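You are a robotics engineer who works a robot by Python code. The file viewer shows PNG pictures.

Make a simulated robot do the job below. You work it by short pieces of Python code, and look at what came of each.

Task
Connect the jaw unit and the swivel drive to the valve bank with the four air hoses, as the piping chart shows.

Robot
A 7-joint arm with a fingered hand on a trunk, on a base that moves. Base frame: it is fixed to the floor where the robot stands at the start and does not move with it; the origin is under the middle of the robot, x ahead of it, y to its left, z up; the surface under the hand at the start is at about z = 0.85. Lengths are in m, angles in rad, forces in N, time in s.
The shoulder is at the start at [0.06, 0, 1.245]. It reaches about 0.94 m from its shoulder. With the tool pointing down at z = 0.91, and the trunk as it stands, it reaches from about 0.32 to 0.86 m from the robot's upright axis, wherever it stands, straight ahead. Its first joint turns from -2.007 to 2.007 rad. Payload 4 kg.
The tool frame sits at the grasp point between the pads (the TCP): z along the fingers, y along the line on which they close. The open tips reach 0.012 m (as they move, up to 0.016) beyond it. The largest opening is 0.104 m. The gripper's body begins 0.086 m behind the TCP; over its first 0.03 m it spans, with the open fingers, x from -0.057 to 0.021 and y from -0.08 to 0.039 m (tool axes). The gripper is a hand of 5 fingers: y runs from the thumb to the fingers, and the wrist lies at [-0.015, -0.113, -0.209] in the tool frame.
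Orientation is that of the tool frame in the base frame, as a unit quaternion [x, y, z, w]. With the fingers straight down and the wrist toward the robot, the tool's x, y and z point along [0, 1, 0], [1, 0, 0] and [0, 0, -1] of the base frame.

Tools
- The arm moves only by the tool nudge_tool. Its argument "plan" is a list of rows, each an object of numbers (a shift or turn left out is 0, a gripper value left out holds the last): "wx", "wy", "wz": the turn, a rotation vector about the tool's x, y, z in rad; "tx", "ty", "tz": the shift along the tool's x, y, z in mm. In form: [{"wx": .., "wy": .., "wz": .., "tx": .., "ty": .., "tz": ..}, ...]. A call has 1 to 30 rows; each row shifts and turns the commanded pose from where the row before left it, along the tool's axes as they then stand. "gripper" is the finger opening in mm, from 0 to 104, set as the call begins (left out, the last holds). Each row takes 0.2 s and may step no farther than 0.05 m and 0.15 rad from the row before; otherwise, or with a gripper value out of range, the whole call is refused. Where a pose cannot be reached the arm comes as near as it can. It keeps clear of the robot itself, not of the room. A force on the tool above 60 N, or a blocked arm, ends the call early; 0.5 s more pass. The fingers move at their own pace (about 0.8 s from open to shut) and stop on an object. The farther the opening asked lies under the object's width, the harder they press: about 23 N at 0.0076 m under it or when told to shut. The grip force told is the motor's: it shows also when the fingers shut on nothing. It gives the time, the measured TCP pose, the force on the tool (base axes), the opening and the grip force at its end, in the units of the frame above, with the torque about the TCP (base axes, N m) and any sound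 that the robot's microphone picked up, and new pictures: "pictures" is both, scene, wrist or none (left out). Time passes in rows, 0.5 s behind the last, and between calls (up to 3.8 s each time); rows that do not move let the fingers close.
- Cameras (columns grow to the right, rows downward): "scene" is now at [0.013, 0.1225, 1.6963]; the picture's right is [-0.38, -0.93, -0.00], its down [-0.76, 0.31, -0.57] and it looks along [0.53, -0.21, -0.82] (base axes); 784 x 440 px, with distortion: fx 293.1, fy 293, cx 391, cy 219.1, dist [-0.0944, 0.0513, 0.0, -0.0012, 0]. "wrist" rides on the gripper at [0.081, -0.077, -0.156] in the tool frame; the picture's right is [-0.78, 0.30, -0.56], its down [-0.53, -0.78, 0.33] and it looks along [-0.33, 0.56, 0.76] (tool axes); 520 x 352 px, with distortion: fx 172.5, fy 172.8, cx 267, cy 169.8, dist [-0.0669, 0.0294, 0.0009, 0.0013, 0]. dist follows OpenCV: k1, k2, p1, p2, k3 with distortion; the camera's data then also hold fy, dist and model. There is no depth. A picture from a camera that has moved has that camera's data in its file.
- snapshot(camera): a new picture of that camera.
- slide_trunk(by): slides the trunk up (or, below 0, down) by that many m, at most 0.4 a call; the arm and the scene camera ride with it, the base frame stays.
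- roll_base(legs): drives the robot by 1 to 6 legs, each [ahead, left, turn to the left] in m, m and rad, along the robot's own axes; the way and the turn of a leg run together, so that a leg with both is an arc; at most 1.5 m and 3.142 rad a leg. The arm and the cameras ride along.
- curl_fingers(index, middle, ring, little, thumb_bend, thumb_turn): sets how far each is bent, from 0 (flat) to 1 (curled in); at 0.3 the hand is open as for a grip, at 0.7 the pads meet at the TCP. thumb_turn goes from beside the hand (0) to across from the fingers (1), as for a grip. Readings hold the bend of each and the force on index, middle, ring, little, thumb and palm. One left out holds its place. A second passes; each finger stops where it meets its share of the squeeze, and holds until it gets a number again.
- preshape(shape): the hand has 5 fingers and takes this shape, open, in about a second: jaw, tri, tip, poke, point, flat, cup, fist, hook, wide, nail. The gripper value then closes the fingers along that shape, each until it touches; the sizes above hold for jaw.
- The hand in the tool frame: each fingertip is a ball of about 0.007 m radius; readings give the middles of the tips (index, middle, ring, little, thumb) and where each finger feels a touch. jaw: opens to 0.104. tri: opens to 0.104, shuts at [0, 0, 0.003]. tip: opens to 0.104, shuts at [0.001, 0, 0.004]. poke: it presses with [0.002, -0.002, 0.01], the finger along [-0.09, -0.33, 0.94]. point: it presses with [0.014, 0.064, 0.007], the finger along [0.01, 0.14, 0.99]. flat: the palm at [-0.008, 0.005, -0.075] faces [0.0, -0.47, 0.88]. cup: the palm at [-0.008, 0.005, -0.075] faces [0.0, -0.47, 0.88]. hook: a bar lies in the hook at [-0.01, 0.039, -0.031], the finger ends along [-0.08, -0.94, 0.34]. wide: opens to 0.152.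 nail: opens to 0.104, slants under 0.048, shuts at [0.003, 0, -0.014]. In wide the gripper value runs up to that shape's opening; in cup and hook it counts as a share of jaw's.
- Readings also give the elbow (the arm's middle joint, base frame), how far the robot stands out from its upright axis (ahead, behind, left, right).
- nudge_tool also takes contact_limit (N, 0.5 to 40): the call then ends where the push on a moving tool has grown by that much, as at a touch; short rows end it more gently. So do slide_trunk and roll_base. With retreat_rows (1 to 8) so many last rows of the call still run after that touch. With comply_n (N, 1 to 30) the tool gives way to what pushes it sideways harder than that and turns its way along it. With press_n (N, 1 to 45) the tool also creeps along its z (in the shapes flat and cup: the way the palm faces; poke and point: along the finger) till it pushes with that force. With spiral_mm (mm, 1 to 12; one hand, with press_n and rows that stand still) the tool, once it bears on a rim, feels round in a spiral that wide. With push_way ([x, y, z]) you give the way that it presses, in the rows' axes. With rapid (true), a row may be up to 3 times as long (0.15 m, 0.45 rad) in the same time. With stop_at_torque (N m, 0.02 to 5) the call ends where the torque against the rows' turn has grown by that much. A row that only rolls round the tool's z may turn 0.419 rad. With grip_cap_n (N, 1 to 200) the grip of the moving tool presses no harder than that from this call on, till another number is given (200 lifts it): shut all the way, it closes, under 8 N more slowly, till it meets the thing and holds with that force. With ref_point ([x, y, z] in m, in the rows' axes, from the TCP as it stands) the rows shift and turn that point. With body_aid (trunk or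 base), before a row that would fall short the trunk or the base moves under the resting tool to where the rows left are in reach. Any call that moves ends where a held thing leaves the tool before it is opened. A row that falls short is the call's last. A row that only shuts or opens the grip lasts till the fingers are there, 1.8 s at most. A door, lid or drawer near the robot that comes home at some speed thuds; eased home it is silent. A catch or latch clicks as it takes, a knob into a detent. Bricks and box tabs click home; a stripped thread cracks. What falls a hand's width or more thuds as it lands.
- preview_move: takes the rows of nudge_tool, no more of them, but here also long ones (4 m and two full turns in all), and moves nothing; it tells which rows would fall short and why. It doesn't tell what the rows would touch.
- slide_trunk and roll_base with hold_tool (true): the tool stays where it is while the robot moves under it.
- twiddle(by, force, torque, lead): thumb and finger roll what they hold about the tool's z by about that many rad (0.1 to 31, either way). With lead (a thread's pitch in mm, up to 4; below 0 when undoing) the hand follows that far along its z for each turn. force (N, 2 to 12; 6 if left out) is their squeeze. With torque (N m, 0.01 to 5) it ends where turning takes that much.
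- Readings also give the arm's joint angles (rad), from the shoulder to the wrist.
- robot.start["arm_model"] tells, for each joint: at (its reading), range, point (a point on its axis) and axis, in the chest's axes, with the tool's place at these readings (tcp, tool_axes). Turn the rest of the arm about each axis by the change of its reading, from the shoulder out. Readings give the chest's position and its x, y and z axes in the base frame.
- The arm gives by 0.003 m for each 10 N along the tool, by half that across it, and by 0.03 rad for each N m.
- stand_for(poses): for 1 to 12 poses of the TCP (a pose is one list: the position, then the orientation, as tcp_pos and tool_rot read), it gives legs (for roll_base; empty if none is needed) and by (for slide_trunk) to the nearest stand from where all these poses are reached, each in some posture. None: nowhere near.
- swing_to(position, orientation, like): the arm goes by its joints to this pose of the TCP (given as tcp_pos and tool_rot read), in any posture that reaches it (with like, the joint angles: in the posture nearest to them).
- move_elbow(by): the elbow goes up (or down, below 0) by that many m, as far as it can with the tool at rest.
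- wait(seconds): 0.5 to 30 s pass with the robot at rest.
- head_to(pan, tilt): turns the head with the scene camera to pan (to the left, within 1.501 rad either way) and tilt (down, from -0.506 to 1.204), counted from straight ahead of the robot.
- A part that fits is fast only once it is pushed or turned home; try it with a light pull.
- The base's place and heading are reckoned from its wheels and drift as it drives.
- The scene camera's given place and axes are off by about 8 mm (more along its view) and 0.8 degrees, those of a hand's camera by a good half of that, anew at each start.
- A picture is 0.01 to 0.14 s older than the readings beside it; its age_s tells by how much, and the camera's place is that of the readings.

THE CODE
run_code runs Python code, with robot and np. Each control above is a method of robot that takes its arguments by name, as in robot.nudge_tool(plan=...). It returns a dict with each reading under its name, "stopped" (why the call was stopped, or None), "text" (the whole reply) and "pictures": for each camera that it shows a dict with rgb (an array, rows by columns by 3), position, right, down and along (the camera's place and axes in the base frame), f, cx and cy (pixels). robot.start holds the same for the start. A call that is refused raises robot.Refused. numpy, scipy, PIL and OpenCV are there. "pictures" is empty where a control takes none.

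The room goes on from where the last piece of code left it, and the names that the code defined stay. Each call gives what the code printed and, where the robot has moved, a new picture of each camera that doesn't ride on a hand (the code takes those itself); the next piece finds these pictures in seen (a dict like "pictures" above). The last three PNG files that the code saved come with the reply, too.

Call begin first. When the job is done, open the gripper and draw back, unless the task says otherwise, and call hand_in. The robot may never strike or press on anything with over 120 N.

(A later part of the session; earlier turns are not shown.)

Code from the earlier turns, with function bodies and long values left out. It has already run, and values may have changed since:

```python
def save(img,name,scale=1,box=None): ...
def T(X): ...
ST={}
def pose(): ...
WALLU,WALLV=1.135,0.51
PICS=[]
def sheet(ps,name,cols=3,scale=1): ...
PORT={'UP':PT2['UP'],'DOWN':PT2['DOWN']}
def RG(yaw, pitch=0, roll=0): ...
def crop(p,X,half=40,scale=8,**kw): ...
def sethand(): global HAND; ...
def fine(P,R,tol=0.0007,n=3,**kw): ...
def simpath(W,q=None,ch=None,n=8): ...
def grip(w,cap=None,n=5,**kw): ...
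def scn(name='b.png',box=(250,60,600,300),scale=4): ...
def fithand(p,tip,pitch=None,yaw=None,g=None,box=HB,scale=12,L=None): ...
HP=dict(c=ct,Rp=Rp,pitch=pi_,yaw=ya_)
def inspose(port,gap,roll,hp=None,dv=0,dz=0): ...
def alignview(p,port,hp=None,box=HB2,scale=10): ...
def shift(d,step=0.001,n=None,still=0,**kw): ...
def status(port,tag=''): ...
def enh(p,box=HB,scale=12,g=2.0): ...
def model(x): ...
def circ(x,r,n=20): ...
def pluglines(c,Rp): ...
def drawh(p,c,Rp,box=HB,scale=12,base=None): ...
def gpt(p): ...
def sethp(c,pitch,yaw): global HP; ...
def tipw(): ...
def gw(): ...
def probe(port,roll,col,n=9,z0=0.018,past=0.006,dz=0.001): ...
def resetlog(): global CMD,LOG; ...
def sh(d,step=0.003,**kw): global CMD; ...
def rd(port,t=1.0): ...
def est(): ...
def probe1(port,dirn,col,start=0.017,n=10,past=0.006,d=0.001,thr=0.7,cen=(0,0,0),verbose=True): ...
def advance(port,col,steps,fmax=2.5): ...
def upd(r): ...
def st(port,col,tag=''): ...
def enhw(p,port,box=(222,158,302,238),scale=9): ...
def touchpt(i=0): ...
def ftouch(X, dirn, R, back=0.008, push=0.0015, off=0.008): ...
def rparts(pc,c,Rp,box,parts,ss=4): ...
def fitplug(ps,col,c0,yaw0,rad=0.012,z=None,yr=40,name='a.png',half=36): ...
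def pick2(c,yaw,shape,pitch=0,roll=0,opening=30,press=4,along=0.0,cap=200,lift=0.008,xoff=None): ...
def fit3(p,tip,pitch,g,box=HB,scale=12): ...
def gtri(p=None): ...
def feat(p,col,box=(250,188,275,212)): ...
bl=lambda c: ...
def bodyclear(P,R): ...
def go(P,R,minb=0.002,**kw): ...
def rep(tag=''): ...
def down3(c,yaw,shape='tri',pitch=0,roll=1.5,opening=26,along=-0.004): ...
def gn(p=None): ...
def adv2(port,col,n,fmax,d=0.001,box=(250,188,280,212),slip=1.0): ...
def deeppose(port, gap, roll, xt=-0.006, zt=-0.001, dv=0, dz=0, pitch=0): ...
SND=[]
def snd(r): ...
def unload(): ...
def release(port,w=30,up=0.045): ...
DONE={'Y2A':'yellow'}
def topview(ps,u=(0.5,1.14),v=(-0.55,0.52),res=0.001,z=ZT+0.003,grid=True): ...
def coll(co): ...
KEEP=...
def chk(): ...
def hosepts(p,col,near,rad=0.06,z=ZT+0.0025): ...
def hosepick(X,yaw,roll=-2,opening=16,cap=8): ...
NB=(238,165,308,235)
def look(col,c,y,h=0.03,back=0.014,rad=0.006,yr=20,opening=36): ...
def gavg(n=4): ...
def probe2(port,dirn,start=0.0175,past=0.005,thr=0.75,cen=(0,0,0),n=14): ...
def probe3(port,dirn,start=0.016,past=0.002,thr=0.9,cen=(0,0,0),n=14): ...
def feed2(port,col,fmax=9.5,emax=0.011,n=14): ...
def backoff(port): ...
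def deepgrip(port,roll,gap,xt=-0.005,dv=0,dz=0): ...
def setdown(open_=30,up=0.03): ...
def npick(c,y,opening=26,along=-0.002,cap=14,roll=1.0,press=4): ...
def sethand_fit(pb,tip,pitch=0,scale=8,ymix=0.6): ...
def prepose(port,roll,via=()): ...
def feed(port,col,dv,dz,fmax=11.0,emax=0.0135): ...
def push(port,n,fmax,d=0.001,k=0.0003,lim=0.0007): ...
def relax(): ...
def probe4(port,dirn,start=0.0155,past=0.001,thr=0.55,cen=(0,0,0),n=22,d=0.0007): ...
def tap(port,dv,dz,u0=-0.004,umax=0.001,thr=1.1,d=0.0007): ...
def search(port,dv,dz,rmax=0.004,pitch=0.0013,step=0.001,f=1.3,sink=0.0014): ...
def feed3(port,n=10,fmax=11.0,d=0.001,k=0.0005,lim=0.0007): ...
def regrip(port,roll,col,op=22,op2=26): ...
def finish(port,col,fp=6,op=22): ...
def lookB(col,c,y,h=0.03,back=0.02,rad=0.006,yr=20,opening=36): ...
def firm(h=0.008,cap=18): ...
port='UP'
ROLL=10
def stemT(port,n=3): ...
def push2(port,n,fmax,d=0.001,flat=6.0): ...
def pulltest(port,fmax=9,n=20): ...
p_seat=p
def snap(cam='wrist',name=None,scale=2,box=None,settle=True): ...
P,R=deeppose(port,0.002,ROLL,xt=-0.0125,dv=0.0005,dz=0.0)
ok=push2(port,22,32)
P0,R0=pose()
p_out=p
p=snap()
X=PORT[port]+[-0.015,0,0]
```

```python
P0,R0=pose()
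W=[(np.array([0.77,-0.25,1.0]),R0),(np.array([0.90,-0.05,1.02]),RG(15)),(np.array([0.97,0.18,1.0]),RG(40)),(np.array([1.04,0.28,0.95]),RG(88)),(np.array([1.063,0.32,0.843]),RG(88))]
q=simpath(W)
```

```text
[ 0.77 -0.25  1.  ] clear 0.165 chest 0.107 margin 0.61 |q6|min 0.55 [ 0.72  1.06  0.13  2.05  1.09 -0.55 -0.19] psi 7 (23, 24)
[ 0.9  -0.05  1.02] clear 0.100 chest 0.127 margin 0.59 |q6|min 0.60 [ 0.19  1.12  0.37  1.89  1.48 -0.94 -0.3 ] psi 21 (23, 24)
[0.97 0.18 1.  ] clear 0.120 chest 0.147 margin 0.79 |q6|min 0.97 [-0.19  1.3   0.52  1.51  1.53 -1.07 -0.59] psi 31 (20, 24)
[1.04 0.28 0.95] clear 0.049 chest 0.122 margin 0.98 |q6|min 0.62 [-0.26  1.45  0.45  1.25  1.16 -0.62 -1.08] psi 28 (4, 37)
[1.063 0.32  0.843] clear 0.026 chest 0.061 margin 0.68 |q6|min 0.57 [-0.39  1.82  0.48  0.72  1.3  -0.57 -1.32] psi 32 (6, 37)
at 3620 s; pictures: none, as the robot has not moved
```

```python
go(*W[0],step=0.015); upd(robot.preshape(shape='nail')); grip(30,cap=200); sethand()
for P,R in W[1:4]: go(P,R,step=0.02)
p=snap('wrist','w.png',2)
c,y=fitplug([p],'red',np.array([1.065,0.32]),90,rad=0.018,yr=20,name='a.png'); print(WALLU)
```

```text
P [ 0.7705 -0.251   1.0002] err 0.0011 0.000 q [ 0.72  1.07  0.13  2.04  1.1  -0.55 -0.2 ] psi 7 clr 0.165 F [-0.3 -0.4 -0.2] g 0.1 0.0284  []
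P [ 0.8996 -0.0499  1.0207] err 0.0008 0.005 q [ 0.18  1.12  0.36  1.9   1.48 -0.94 -0.28] psi 21 clr 0.126 F [-0.  -0.4 -0.2] g 0.0 0.03  []
P [0.9675 0.1808 1.002 ] err 0.0033 0.003 q [-0.19  1.3   0.52  1.52  1.54 -1.07 -0.59] psi 31 clr 0.120 F [-0.5 -0.5  0.5] g 0.0 0.03  []
P [1.0418 0.2791 0.9479] err 0.0029 0.006 q [-0.26  1.47  0.45  1.24  1.15 -0.61 -1.09] psi 29 clr 0.046 F [0.1 0.5 0.1] g 0.1 0.03  []
red fit [1.0634 0.3231 0.8578] yaw 91.3 cost -161
1.135
at 3636 s; pictures: scene, w.png, a.png
```

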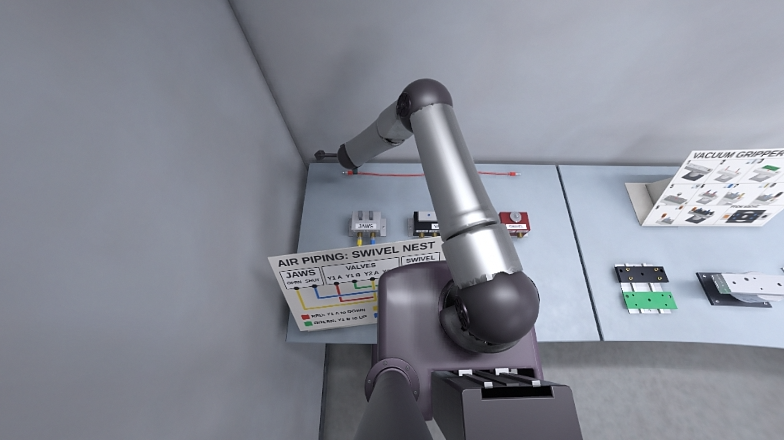

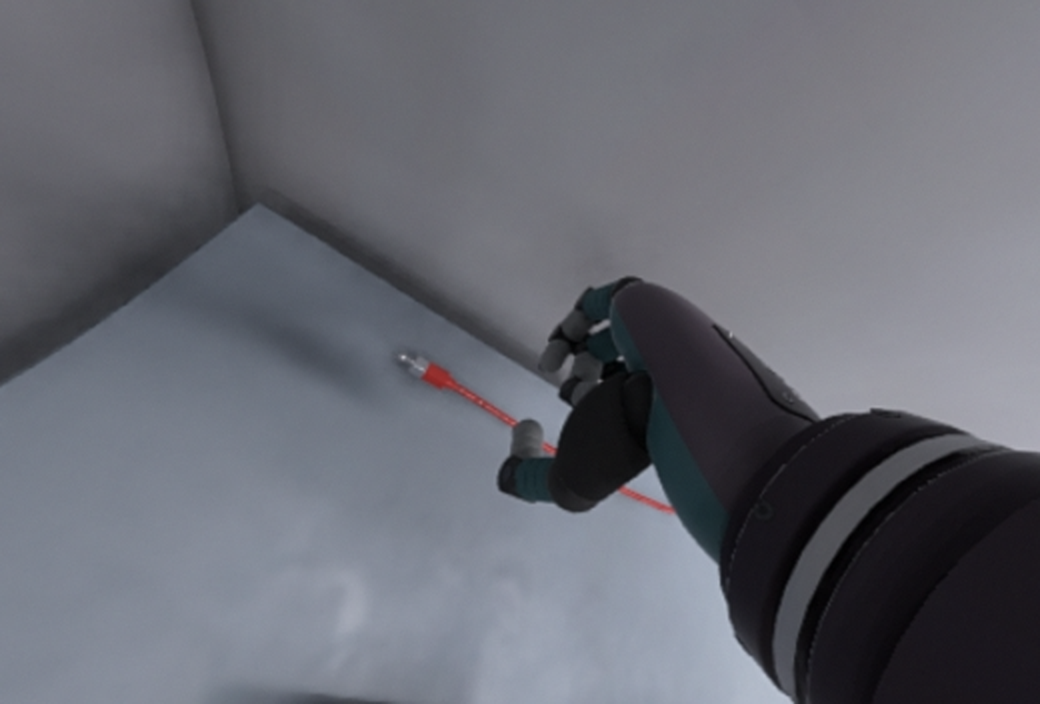

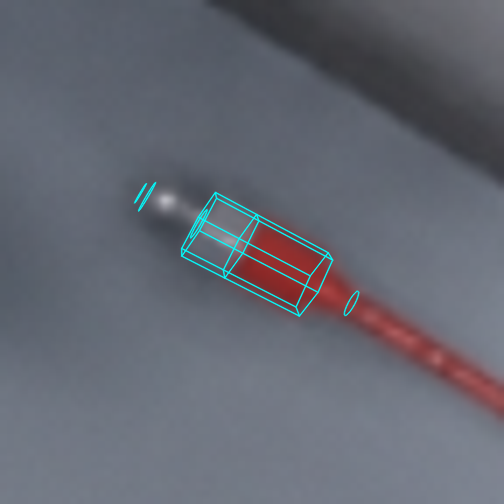

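```python
p,c,y=look('red',c,90,opening=30)
```

```text
P [1.0625 0.3088 0.8731] err 0.0015 0.011 q [-0.34  1.72  0.44  0.89  1.21 -0.55 -1.22] psi 29 clr 0.026 F [0.9 0.2 0.5] g 0.0 0.03  []
red fit [1.0632 0.3227 0.8578] yaw 90.6 cost -255
at 3639 s; pictures: scene, c.png
```

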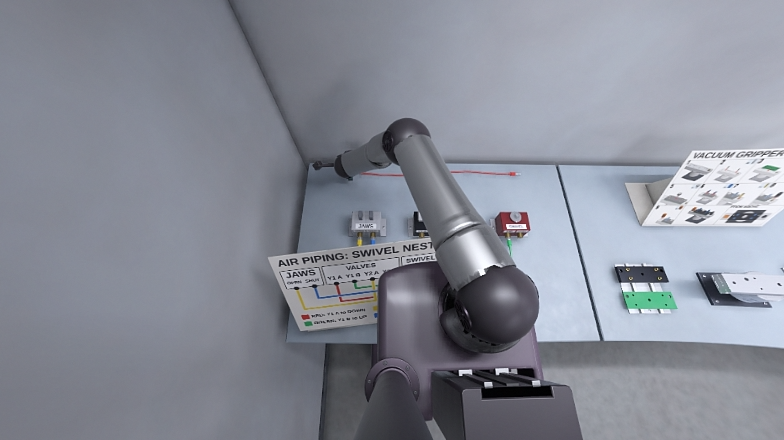

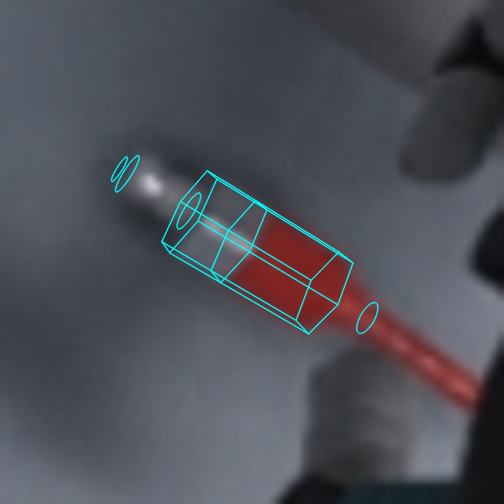

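```python
pa,pb=npick(c,y,opening=25,along=-0.003,roll=0.5,press=3.5,cap=13)
```

```text
P [1.0623 0.3173 0.8629] err 0.0013 0.008 q [-0.36  1.76  0.46  0.81  1.28 -0.54 -1.31] psi 31 clr 0.026 F [ 0.3  0.7 -0.9] g 0.0 0.0249  []
down t3649 w 0.0251 g 0.0 ff [3.2, 0.0, 0.1, 0.0, 0.0, 0.0] F [ 0.4 -0.1  2.9] 
    touch [[6.2, 15.9, -6.9], None, None] tips [[2.0, 19.6, -14.3], [-9.5, -3.4, -47.4], [1.6, -20.1, -15.0]]
shut t3652 w 0.0108 g 4.9 ff [6.9, 0.0, 0.0, 0.0, 4.7, 0.1] F [-0.2 -0.3  3.6] 
    touch [[4.1, 9.7, -12.0], None, [2.8, -8.1, -13.0]] tips [[3.4, 12.2, -13.5], [-8.4, -3.3, -57.9], [3.0, -15.0, -15.3]]
firm 18.4 [17.5, 0.1, 0.1, 0.0, 17.4, 0.1] [[0.0047, 0.0057, -0.0147], None, None, None, [0.0038, -0.0078, -0.0141]] [0.0072, 0.0103, -0.0134] [0.0022, -0.0124, -0.0146]
firm t3655 w 0.0077 g 13.4 ff [11.8, 0.0, 0.1, 0.0, 11.7, 0.0] F [ 0.1  0.1 -0.2] 
    touch [[5.4, 6.1, -14.8], None, [5.1, -9.0, -13.4]] tips [[4.4, 9.5, -14.6], [-8.5, -2.7, -59.1], [6.5, -14.2, -15.1]]
at 3655 s; pictures: scene, a.png
```

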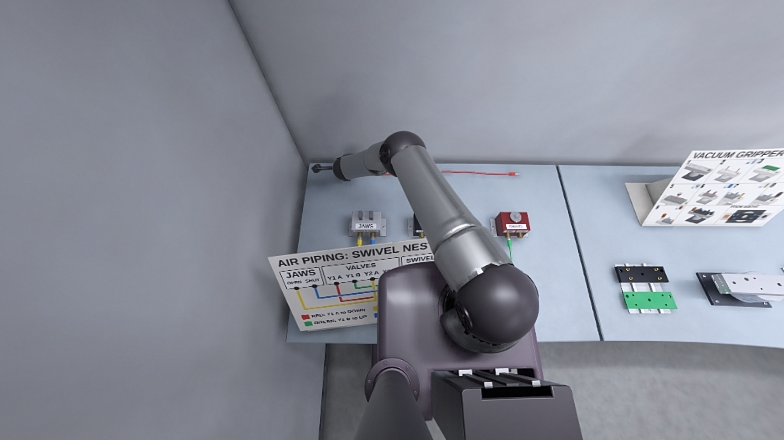

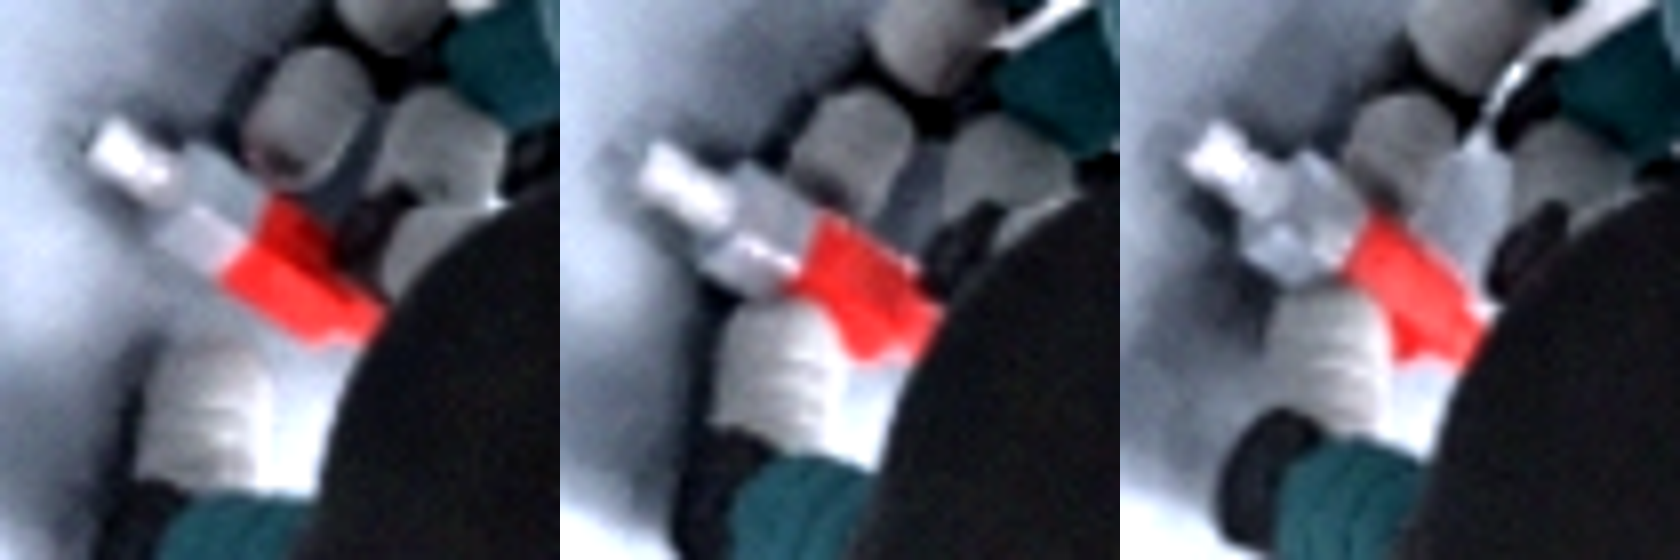

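```python
grip(0,cap=7,n=5); rep('7'); p1=snap(); grip(0,cap=12,n=5); rep('12'); p2=snap()
sheet([enh(q_,NB,8) for q_ in (p1,p2)],'a.png',2)
```

```text
7 t3657 w 0.0085 g 6.8 ff [6.9, 0.0, 0.0, 0.0, 6.9, 0.0] F [ 0.2 -0.  -0.1] 
    touch [[3.4, 5.4, -15.4], None, [4.3, -9.0, -13.3]] tips [[3.5, 8.7, -14.7], [-8.5, -2.7, -59.1], [4.3, -13.9, -15.1]]
12 t3658 w 0.0078 g 11.9 ff [10.5, 0.0, 0.1, 0.0, 10.4, 0.0] F [ 0.2  0.2 -0.2] 
    touch [[4.2, 5.6, -15.1], None, [4.0, -8.2, -13.1]] tips [[3.5, 8.7, -14.7], [-8.5, -2.7, -59.1], [3.1, -12.6, -14.7]]
at 3659 s; pictures: scene, a.png
```

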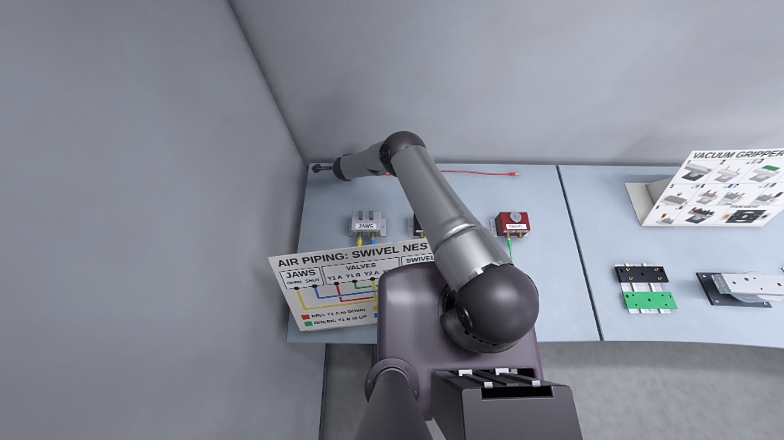

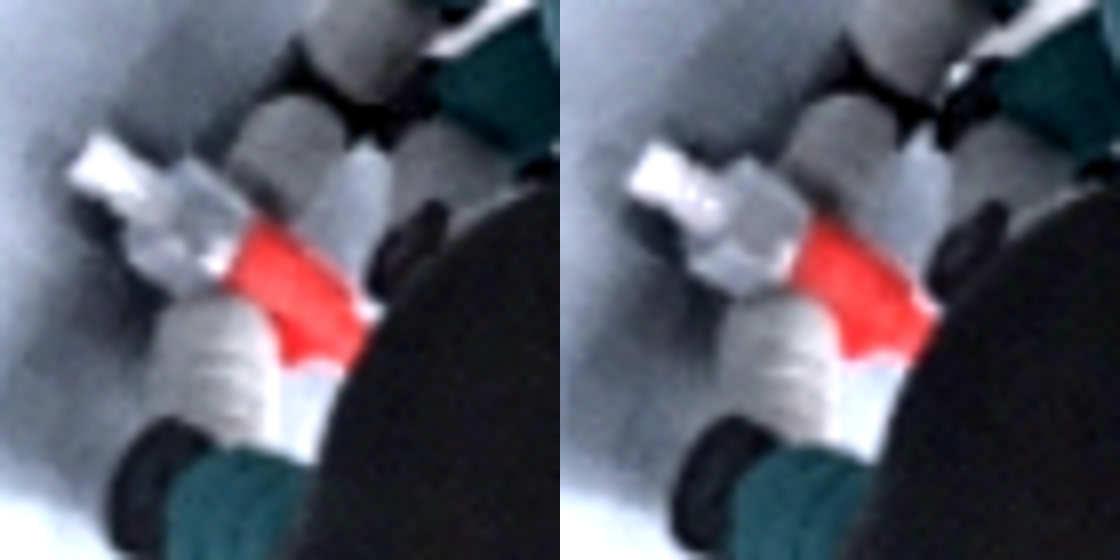

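```python
sethand(); go(np.array([0.965,0.30,0.86]),RG(82,0,0.5),step=0.008,astep=0.05)
setdown(open_=28,up=0.025)
p,c,y=look('red',np.array([0.965,0.302,0.8578]),82,rad=0.009,opening=32)
```

```text
P [0.9638 0.3013 0.8606] err 0.0018 0.008 q [-0.39  1.66  0.43  1.2   1.04 -0.74 -0.77] psi 30 clr 0.084 F [ 0.3 -0.4 -0.3] g 12.9 0.0078  []
P [0.9599 0.2866 0.8729] err 0.0008 0.005 q [-0.37  1.61  0.41  1.28  1.01 -0.76 -0.72] psi 29 clr 0.097 F [-0.1 -1.   0.6] g 0.1 0.0324  []
red fit [0.9616 0.3062 0.8578] yaw 90.5 cost -251
at 3671 s; pictures: scene, c.png
```

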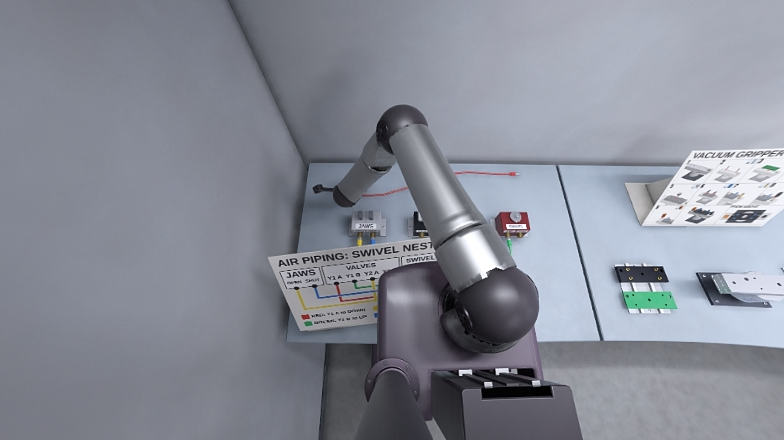

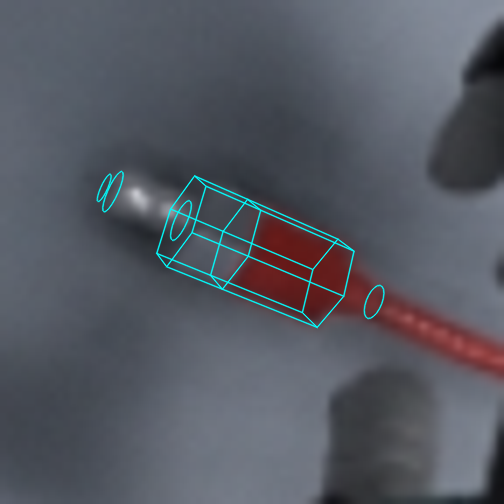

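```python
firm.__defaults__=(0.008,16)
pa,pb=npick(c,y,opening=25,along=-0.005,roll=0.5,press=3.5,cap=13)
```

```text
P [0.9587 0.2993 0.8617] err 0.0031 0.003 q [-0.38  1.63  0.39  1.26  0.9  -0.67 -0.75] psi 28 clr 0.097 F [ 0.6  0.7 -0.5] g 0.0 0.0245  []
down t3680 w 0.025 g 0.1 ff [4.8, 0.0, 0.0, 0.0, 0.1, 0.1] F [-0.6  0.2  3.1] 
    touch [[6.0, 16.5, -7.0], None, None] tips [[2.2, 20.7, -13.8], [-9.5, -4.7, -46.7], [2.4, -18.8, -15.4]]
shut t3682 w 0.0126 g 4.7 ff [6.5, 0.1, 0.0, 0.0, 5.3, 0.1] F [-0.1 -0.3  2.9] 
    touch [[3.8, 10.0, -13.3], None, [3.1, -9.8, -14.3]] tips [[3.1, 12.0, -14.9], [-9.4, -4.1, -55.2], [2.9, -13.7, -16.0]]
firm 16.1 [12.6, 0.0, 0.0, 0.0, 12.6, 0.0] [[0.005, 0.0064, -0.0137], None, None, None, [0.0023, -0.0088, -0.014]] [0.0065, 0.0099, -0.0143] [0.0023, -0.0133, -0.0151]
firm t3685 w 0.0081 g 12.7 ff [12.0, 0.0, 0.1, 0.0, 11.9, 0.1] F [ 0.1  0.1 -0.2] 
    touch [[3.0, 6.1, -14.3], None, [3.2, -9.5, -14.7]] tips [[3.1, 9.2, -13.6], [-9.5, -2.5, -59.0], [3.3, -13.5, -16.0]]
at 3685 s; pictures: scene, a.png
```

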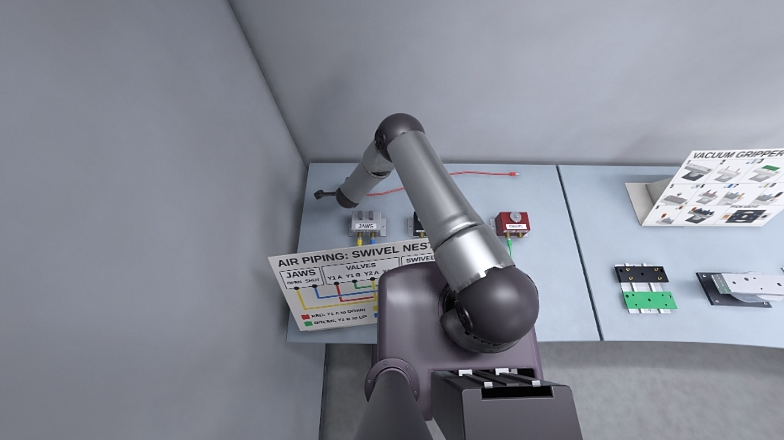

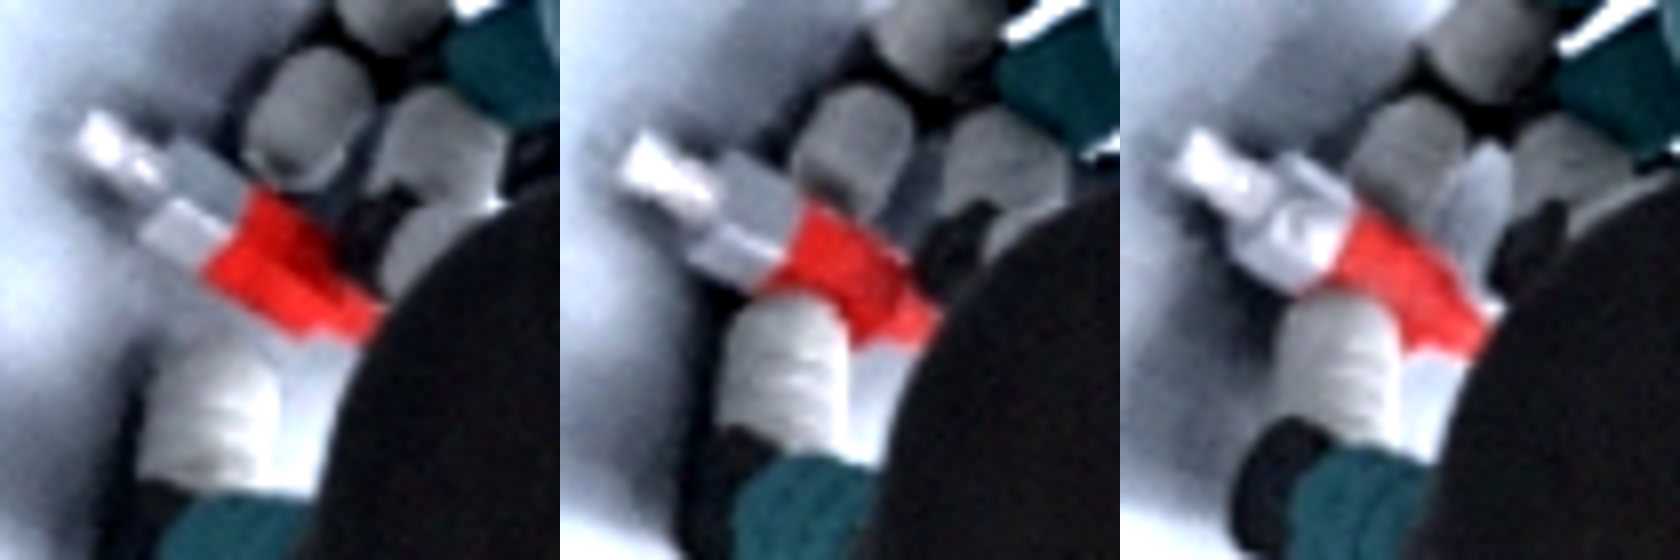

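```python
sethand_fit(pb,(60,148)); save(drawh(pb,HP['c'],HP['Rp'],NB,8),'a.png')
port='Y1A'; ROLL=3
W=[(np.array([0.95,0.29,0.955]),RG(80)),(np.array([0.92,0.20,0.97]),RG(40)),(np.array([0.86,0.13,0.955]),RG(5,0,10)),(np.array([0.80,0.125,0.925]),RG(0,0,8)),(np.array([0.757,0.11,0.905]),RG(0,0,8)),(np.array([0.742,0.065,0.885]),RG(0,0,5)),inspose(port,0.012,ROLL)]
q=simpath(W)
P,R=inspose(port,0.009,ROLL,dv=0.016); simpath([(P,R)],q=q); P,R=inspose(port,0.009,ROLL,dz=0.016); q_=simpath([(P,R)],q=q)
```

```text
pitch 0.0 yaw -1.6 ahead 0.0022 tip [ 0.0331 -0.0023 -0.0143]
[ 0.0034 -0.0014 -0.0143] [ 0.0056 -0.0015 -0.0143] -1.5478736927031091
[0.95  0.29  0.955] clear 0.095 chest 0.089 margin 1.07 |q6|min 0.67 [-0.35  1.4   0.45  1.49  1.12 -0.82 -0.74] psi 29 (20, 24)
[0.92 0.2  0.97] clear 0.101 chest 0.128 margin 0.91 |q6|min 0.86 [-0.27  1.37  0.51  1.56  1.48 -1.09 -0.43] psi 33 (21, 24)
[0.86  0.13  0.955] clear 0.129 chest 0.135 margin 0.91 |q6|min 1.03 [-0.04  1.37  0.56  1.69  1.68 -1.03 -0.08] psi 37 (23, 24)
[0.8   0.125 0.925] clear 0.068 chest 0.128 margin 0.89 |q6|min 1.02 [-0.1   1.45  0.53  1.76  1.64 -1.02  0.17] psi 38 (30, 24)
[0.757 0.11  0.905] clear 0.024 chest 0.120 margin 0.81 |q6|min 0.97 [-0.13  1.5   0.48  1.84  1.54 -0.97  0.33] psi 38 (30, 9)
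[0.742 0.065 0.885] clear 0.024 chest 0.113 margin 0.79 |q6|min 0.95 [-0.11  1.55  0.39  1.86  1.46 -0.95  0.39] psi 34 (27, 9)
[0.7356 0.0477 0.8725] clear 0.020 chest 0.107 margin 0.79 |q6|min 0.95 [-0.11  1.59  0.37  1.84  1.46 -0.96  0.41] psi 33 (26, 9)
[0.7386 0.0637 0.8725] clear 0.021 chest 0.106 margin 0.82 |q6|min 0.96 [-0.13  1.6   0.39  1.81  1.5  -0.98  0.39] psi 35 (27, 9)
[0.7386 0.0477 0.8885] clear 0.021 chest 0.108 margin 0.78 |q6|min 0.96 [-0.1   1.55  0.38  1.87  1.48 -0.96  0.4 ] psi 33 (26, 9)
at 3687 s; pictures: scene, a.png
```

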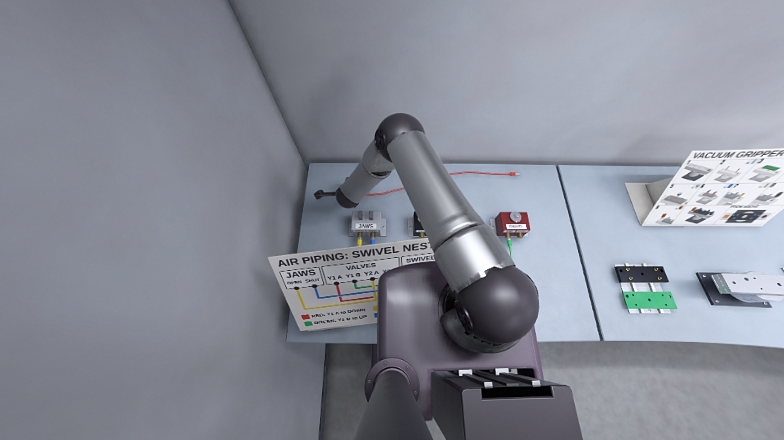

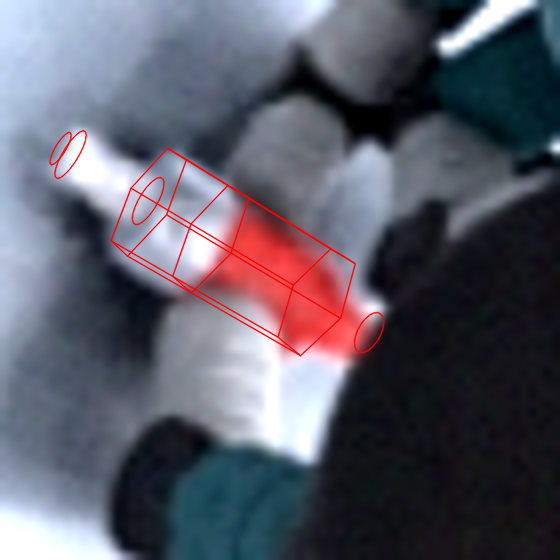

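```python
for P,R in W[:3]: r=go(P,R,step=0.008,astep=0.05)
p1=snap()
for P,R in W[3:6]: r=go(P,R,step=0.006,astep=0.05)
p=snap(); sheet([p1,p],'w.png',2,1.7); rep(); s=scn()
```

```text
P [0.95   0.2915 0.9553] err 0.0016 0.005 q [-0.36  1.39  0.44  1.49  1.13 -0.82 -0.73] psi 28 clr 0.095 F [-1.1 -0.6  0. ] g 13.2 0.0082  []
P [0.9195 0.2001 0.9708] err 0.0009 0.005 q [-0.26  1.37  0.51  1.56  1.48 -1.09 -0.43] psi 32 clr 0.135 F [0.6 0.2 0.4] g 13.2 0.0081  []
P [0.8602 0.1294 0.9533] err 0.0018 0.008 q [-0.04  1.37  0.56  1.7   1.68 -1.01 -0.07] psi 36 clr 0.129 F [0.6 0.4 0.5] g 12.6 0.0081  []
P [0.7994 0.1238 0.9245] err 0.0014 0.004 q [-0.1   1.45  0.52  1.77  1.64 -1.    0.17] psi 37 clr 0.067 F [-0.1  0.5 -0.3] g 13.0 0.0082  []
P [0.7566 0.1115 0.9067] err 0.0023 0.008 q [-0.14  1.5   0.48  1.84  1.56 -0.97  0.32] psi 37 clr 0.024 F [ 0.1 -0.5  0.4] g 13.2 0.0082  []
P [0.7423 0.0641 0.8841] err 0.0013 0.007 q [-0.11  1.56  0.39  1.86  1.45 -0.95  0.4 ] psi 34 clr 0.027 F [-0.8 -0.1 -0.2] g 12.6 0.0082  []
 t3706 w 0.0082 g 12.8 ff [10.5, 0.0, 0.0, 0.1, 10.5, 0.1] F [-0.   0.1 -0.4] 
    touch [[4.8, 5.8, -15.1], None, [3.8, -8.8, -13.3]] tips [[5.3, 9.9, -14.9], [-9.5, -2.5, -59.0], [4.2, -13.5, -14.9]]
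at 3706 s; pictures: scene, w.png, b.png
```

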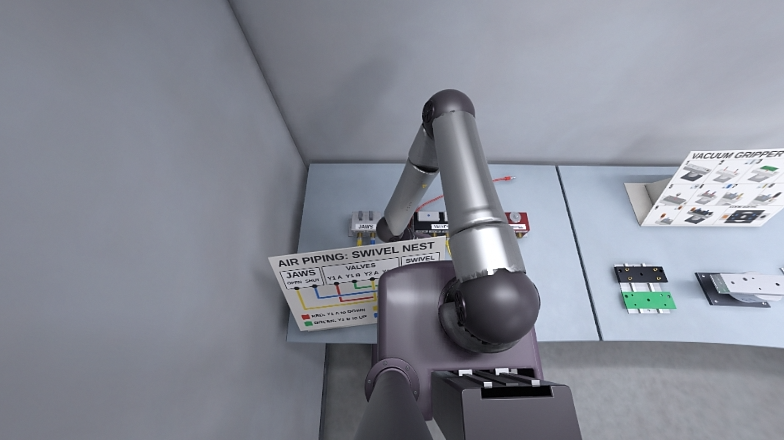

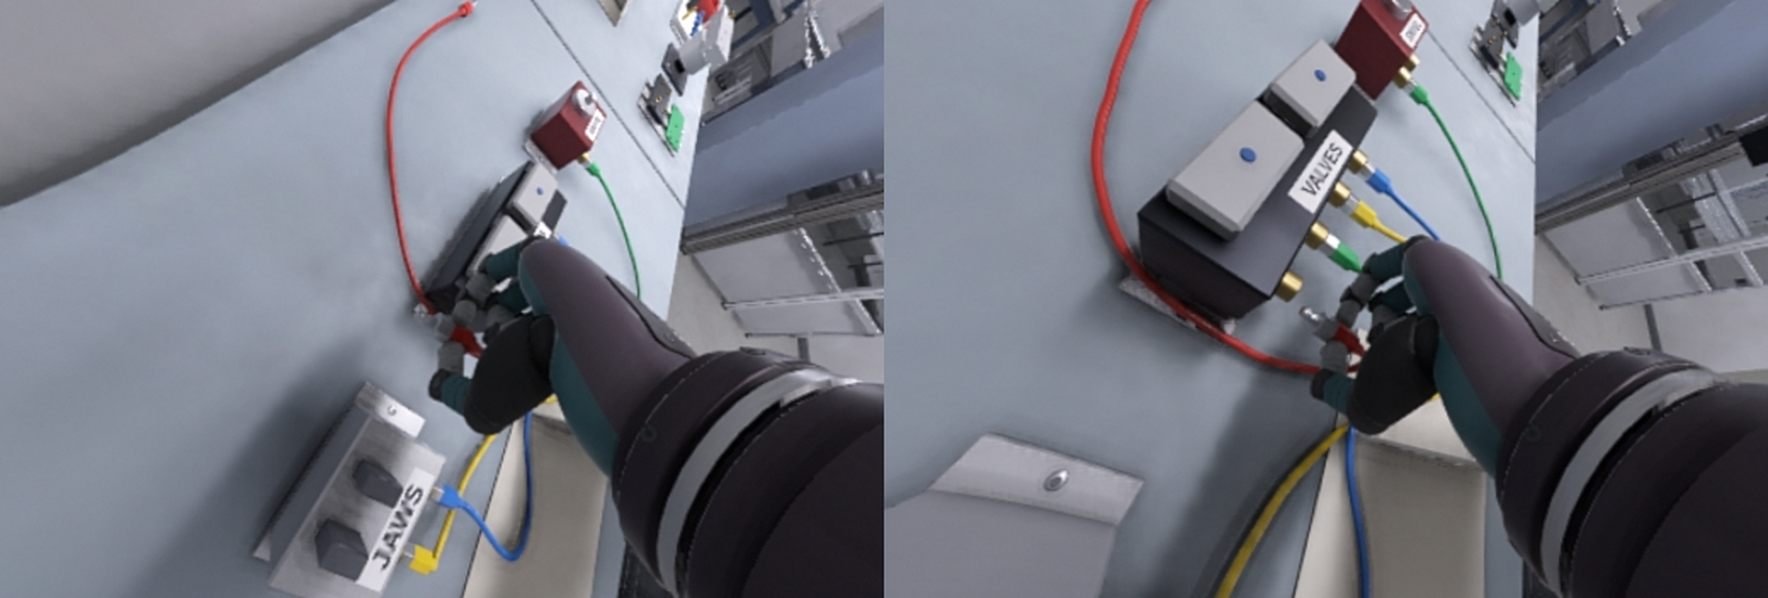

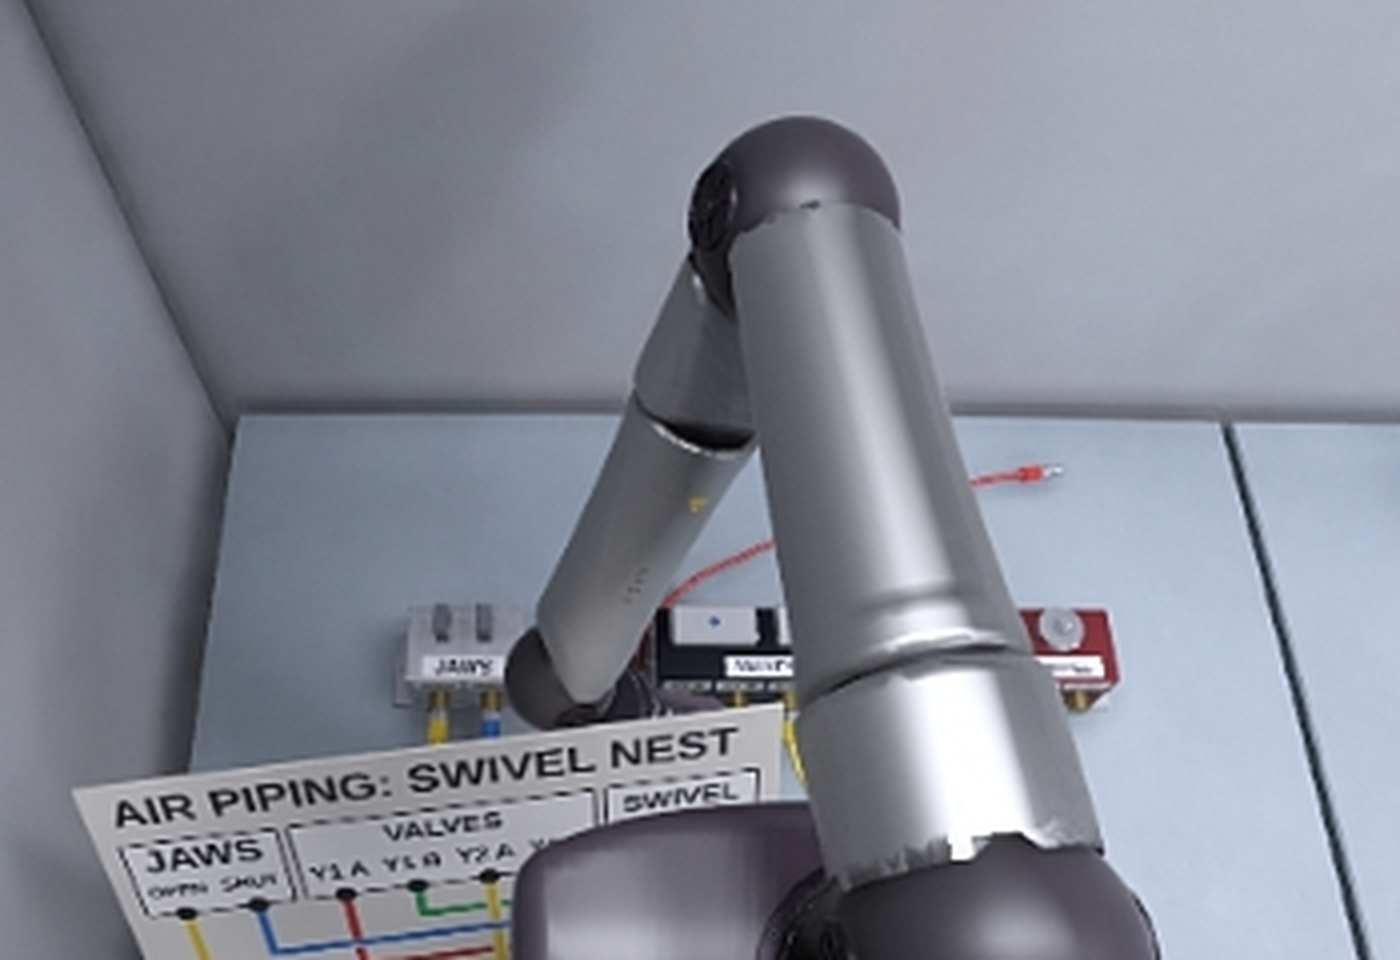

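```python
ROLL=0
p=prepose(port,ROLL)
```

```text
Traceback (most recent call last):
  File "code304", line 2, in <module>
    p=prepose(port,ROLL)
  File "code182", line 7, in prepose
    go(P,R,step=0.006,contact_limit=3); fine(P,R)
    ~~^^^^^^^^^^^^^^^^^^^^^^^^^^^^^^^^
  File "code97", line 9, in go
    assert b>minb,('body',b); return _go(P,R,**kw)
                                     ~~~^^^^^^^^^^
  File "code42", line 4, in go
    assert c_>minc and m_>0.0,('predict',c_,m_)
           ^^^^^^^^^^^^^^^^^^
AssertionError: ('predict', np.float64(0.01765918586349989), np.float64(0.8041230138411555))
at 3706 s; pictures: none, as the robot has not moved
```

```python
def prepose(port,roll,via=(),gap=0.015):
    P,R=inspose(port,gap,roll)
    for P_,R_ in via: go(np.array(P_),R if R_ is None else R_,step=0.008,astep=0.05)
    go(P,R,step=0.006,contact_limit=3); fine(P,R)
    resetlog(); F=rd(port); p=snap('wrist','w.png',2,settle=False); rep(); print(est())
    sheet([enhw(p,port,(222,155,302,235),9),drawh(p,HP['c'],HP['Rp'],(222,155,302,235),9)],'a.png',2); return p
ROLL=3; p=prepose(port,ROLL,gap=0.011)
```

```text
P [0.7365 0.049  0.8707] err 0.0022 0.004 q [-0.11  1.61  0.37  1.82  1.46 -0.96  0.41] psi 33 clr 0.022 F [0.2 1.  0.1] g 13.2 0.0082  []
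 t3712 w 0.0082 g 13.3 ff [10.8, 0.0, 0.0, 0.0, 10.8, 0.0] F [ 0.2 -0.   0. ] 
    touch [[4.4, 6.3, -14.5], None, [4.1, -8.6, -14.7]] tips [[5.3, 9.9, -14.9], [-9.5, -2.5, -59.0], [4.2, -13.5, -14.9]]
[-0.0109 -0.0003  0.0003]
at 3712 s; pictures: scene, w.png, a.png
```

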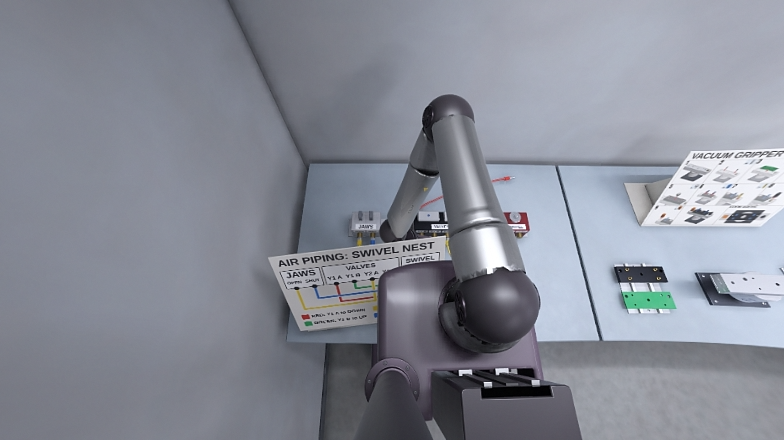

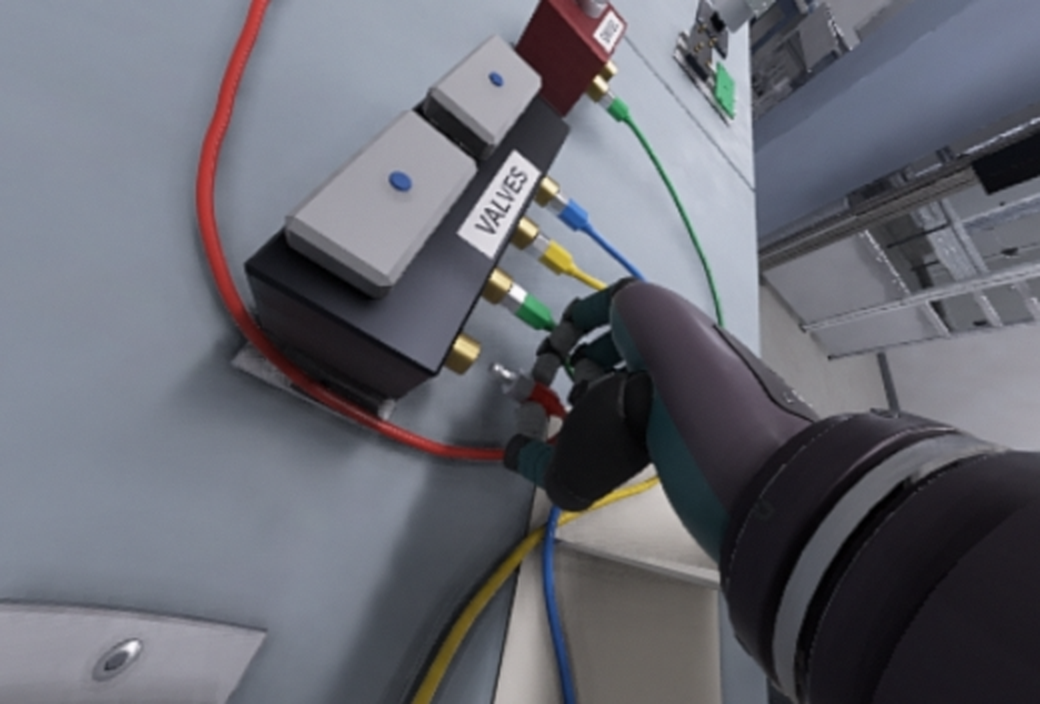

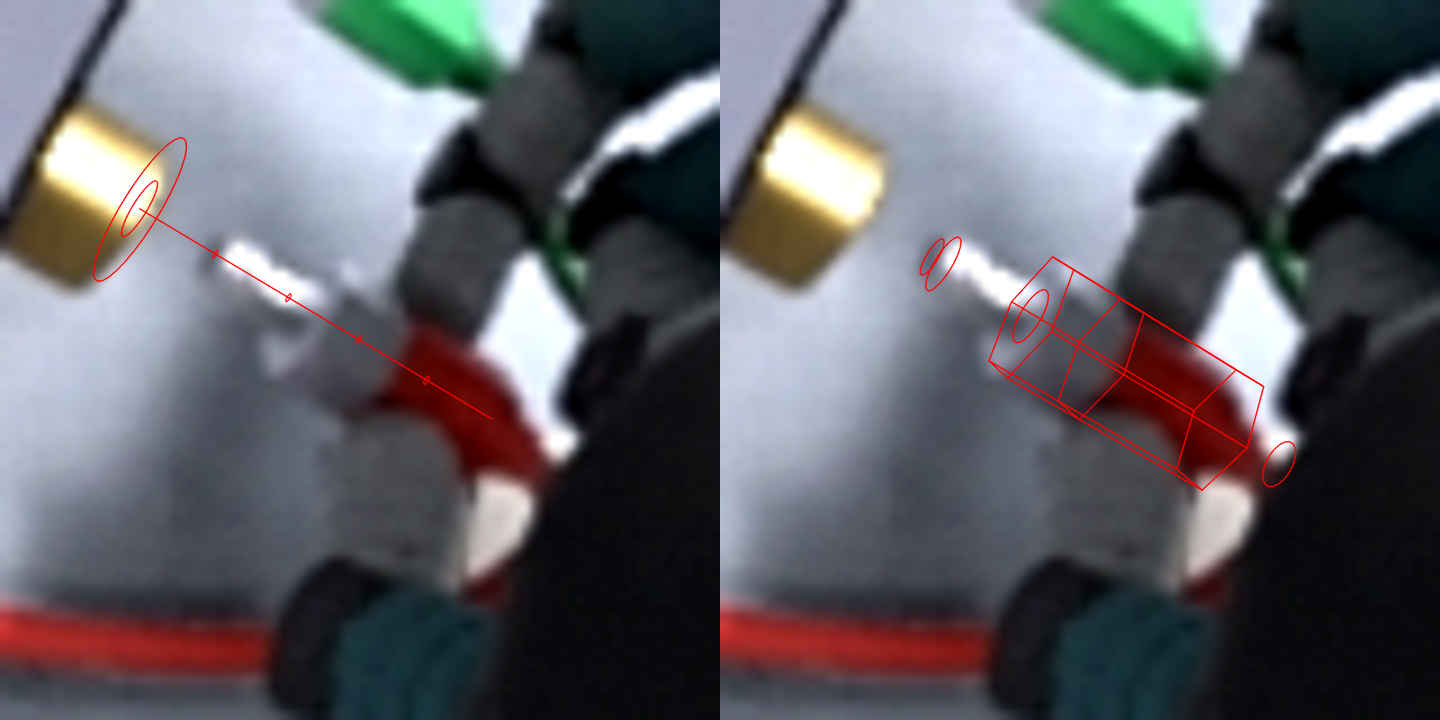

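```python
ct=probe4(port,[0,0,1],start=0.0145,past=0.004,n=18,d=0.0005); print('top',ct); rep()
cl=probe4(port,[0,1,0],start=0.0160,past=0.003,n=16,d=0.0005,cen=(0,0,np.clip(ct-0.0125,-0.004,0.002))); print('left',cl); rep()
```

```text
15.6:0.04 15.1:-0.10 14.6:-0.02 14.1:0.03 13.6:0.02 13.1:0.19 12.6:0.07 12.1:0.23 11.6:-0.11 11.1:-0.02 10.6:0.12 10.1:0.35 9.6:0.71
top 0.011140433252266685
 t3768 w 0.0081 g 12.9 ff [10.9, 0.0, 0.0, 0.0, 10.8, 0.0] F [ 0.  -0.3  0.8] 
    touch [[4.3, 5.9, -15.2], None, [3.5, -8.2, -14.0]] tips [[5.3, 9.9, -14.9], [-9.5, -2.5, -59.0], [3.5, -14.6, -14.5]]
   16.0:-0.05 15.5:-0.03 15.0:0.19 14.5:0.09 14.0:0.67
left 0.014976366072802769
 t3798 w 0.0081 g 12.9 ff [10.5, 0.0, 0.0, 0.0, 10.5, 0.0] F [ 0.3  0.8 -0.3] 
    touch [[5.1, 6.2, -15.0], None, [3.8, -8.3, -14.3]] tips [[5.3, 9.9, -14.9], [-9.5, -2.5, -59.0], [3.8, -14.2, -14.6]]
at 3798 s; pictures: scene
```

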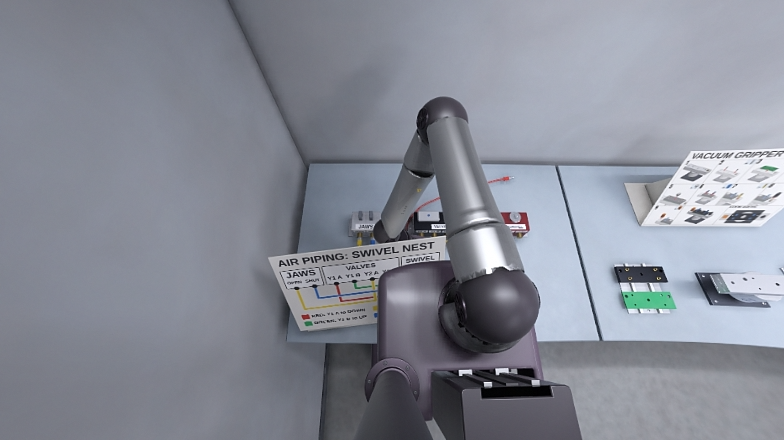

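```python
sh([0,0.002-est()[1],-0.0014-est()[2]]); rd(port,1); ok=feed(port,'red',0.002,-0.0014); print(ok); rep()
```

```text
[-4.   1.9 -1.4] F [-0.9  0.3 -0. ] 0.0081 [5.3 3.8]
[-3.   1.8 -1.4] F [-1.   0.7  0.9] 0.0081 [5.3 3.8]
[-2.   1.8 -1. ] F [-2.4  0.6  1.4] 0.0081 [5.3 3.8]
[-1.   1.7 -0.5] F [-1.1  1.   0.4] 0.0081 [5.3 3.8]
[-0.   2.2 -0.5] F [-0.7  0.5  0.6] 0.0081 [5.3 3. ]
[ 1.   2.2 -0.5] F [-0.7  1.   1. ] 0.0081 [5.3 3. ]
[2.  2.7 0. ] F [-0.7 -0.1  0.1] 0.0081 [5.3 3. ]
[3.  2.6 0. ] F [-1.4 -0.   0.8] 0.0081 [5.3 3. ]
[4.  2.6 0.4] F [-1.7 -0.8 -0.2] 0.0081 [5.3 3. ]
[5.  2.1 0.5] F [-3.3 -0.3 -0.2] 0.0081 [5.3 2.9]
[6.  2.1 0.4] F [-4.5 -0.8  0.1] 0.0082 [5.3 2.9]
[7.  1.7 0.4] F [-4.7 -0.2  1. ] 0.0081 [5.3 2.9]
[8.  1.7 0.9] F [-5.8 -0.2  0.2] 0.0081 [5.3 3.2]
[9.  1.6 0.9] F [-4.8  0.2  0.4] 0.0081 [5.3 3.6]
[10.   1.6  0.8] F [-6.   0.2 -0.1] 0.0081 [5.3 3.6]
[11.   1.6  0.8] F [-6.6  0.2  0.7] 0.0081 [5.3 3.6]
[12.   1.5  0.8] F [-8.1 -0.2 -0.2] 0.0081 [5.3 3. ]
[13.   1.5  0.8] F [-8.7 -0.2  0.9] 0.0081 [5.3 3. ]
[14.   1.5  1.3] F [-9.6 -0.3 -0.1] 0.0081 [5.3 2.3]
True
 t3826 w 0.0081 g 13.4 ff [11.8, 0.1, 0.1, 0.0, 10.7, 0.0] F [-9.6 -0.3 -0.1] 
    touch [[3.6, 5.8, -14.9], None, [2.6, -8.1, -14.2]] tips [[5.3, 9.9, -14.9], [-9.5, -2.5, -59.0], [2.3, -12.9, -13.8]]
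at 3826 s; pictures: scene, a.png
```

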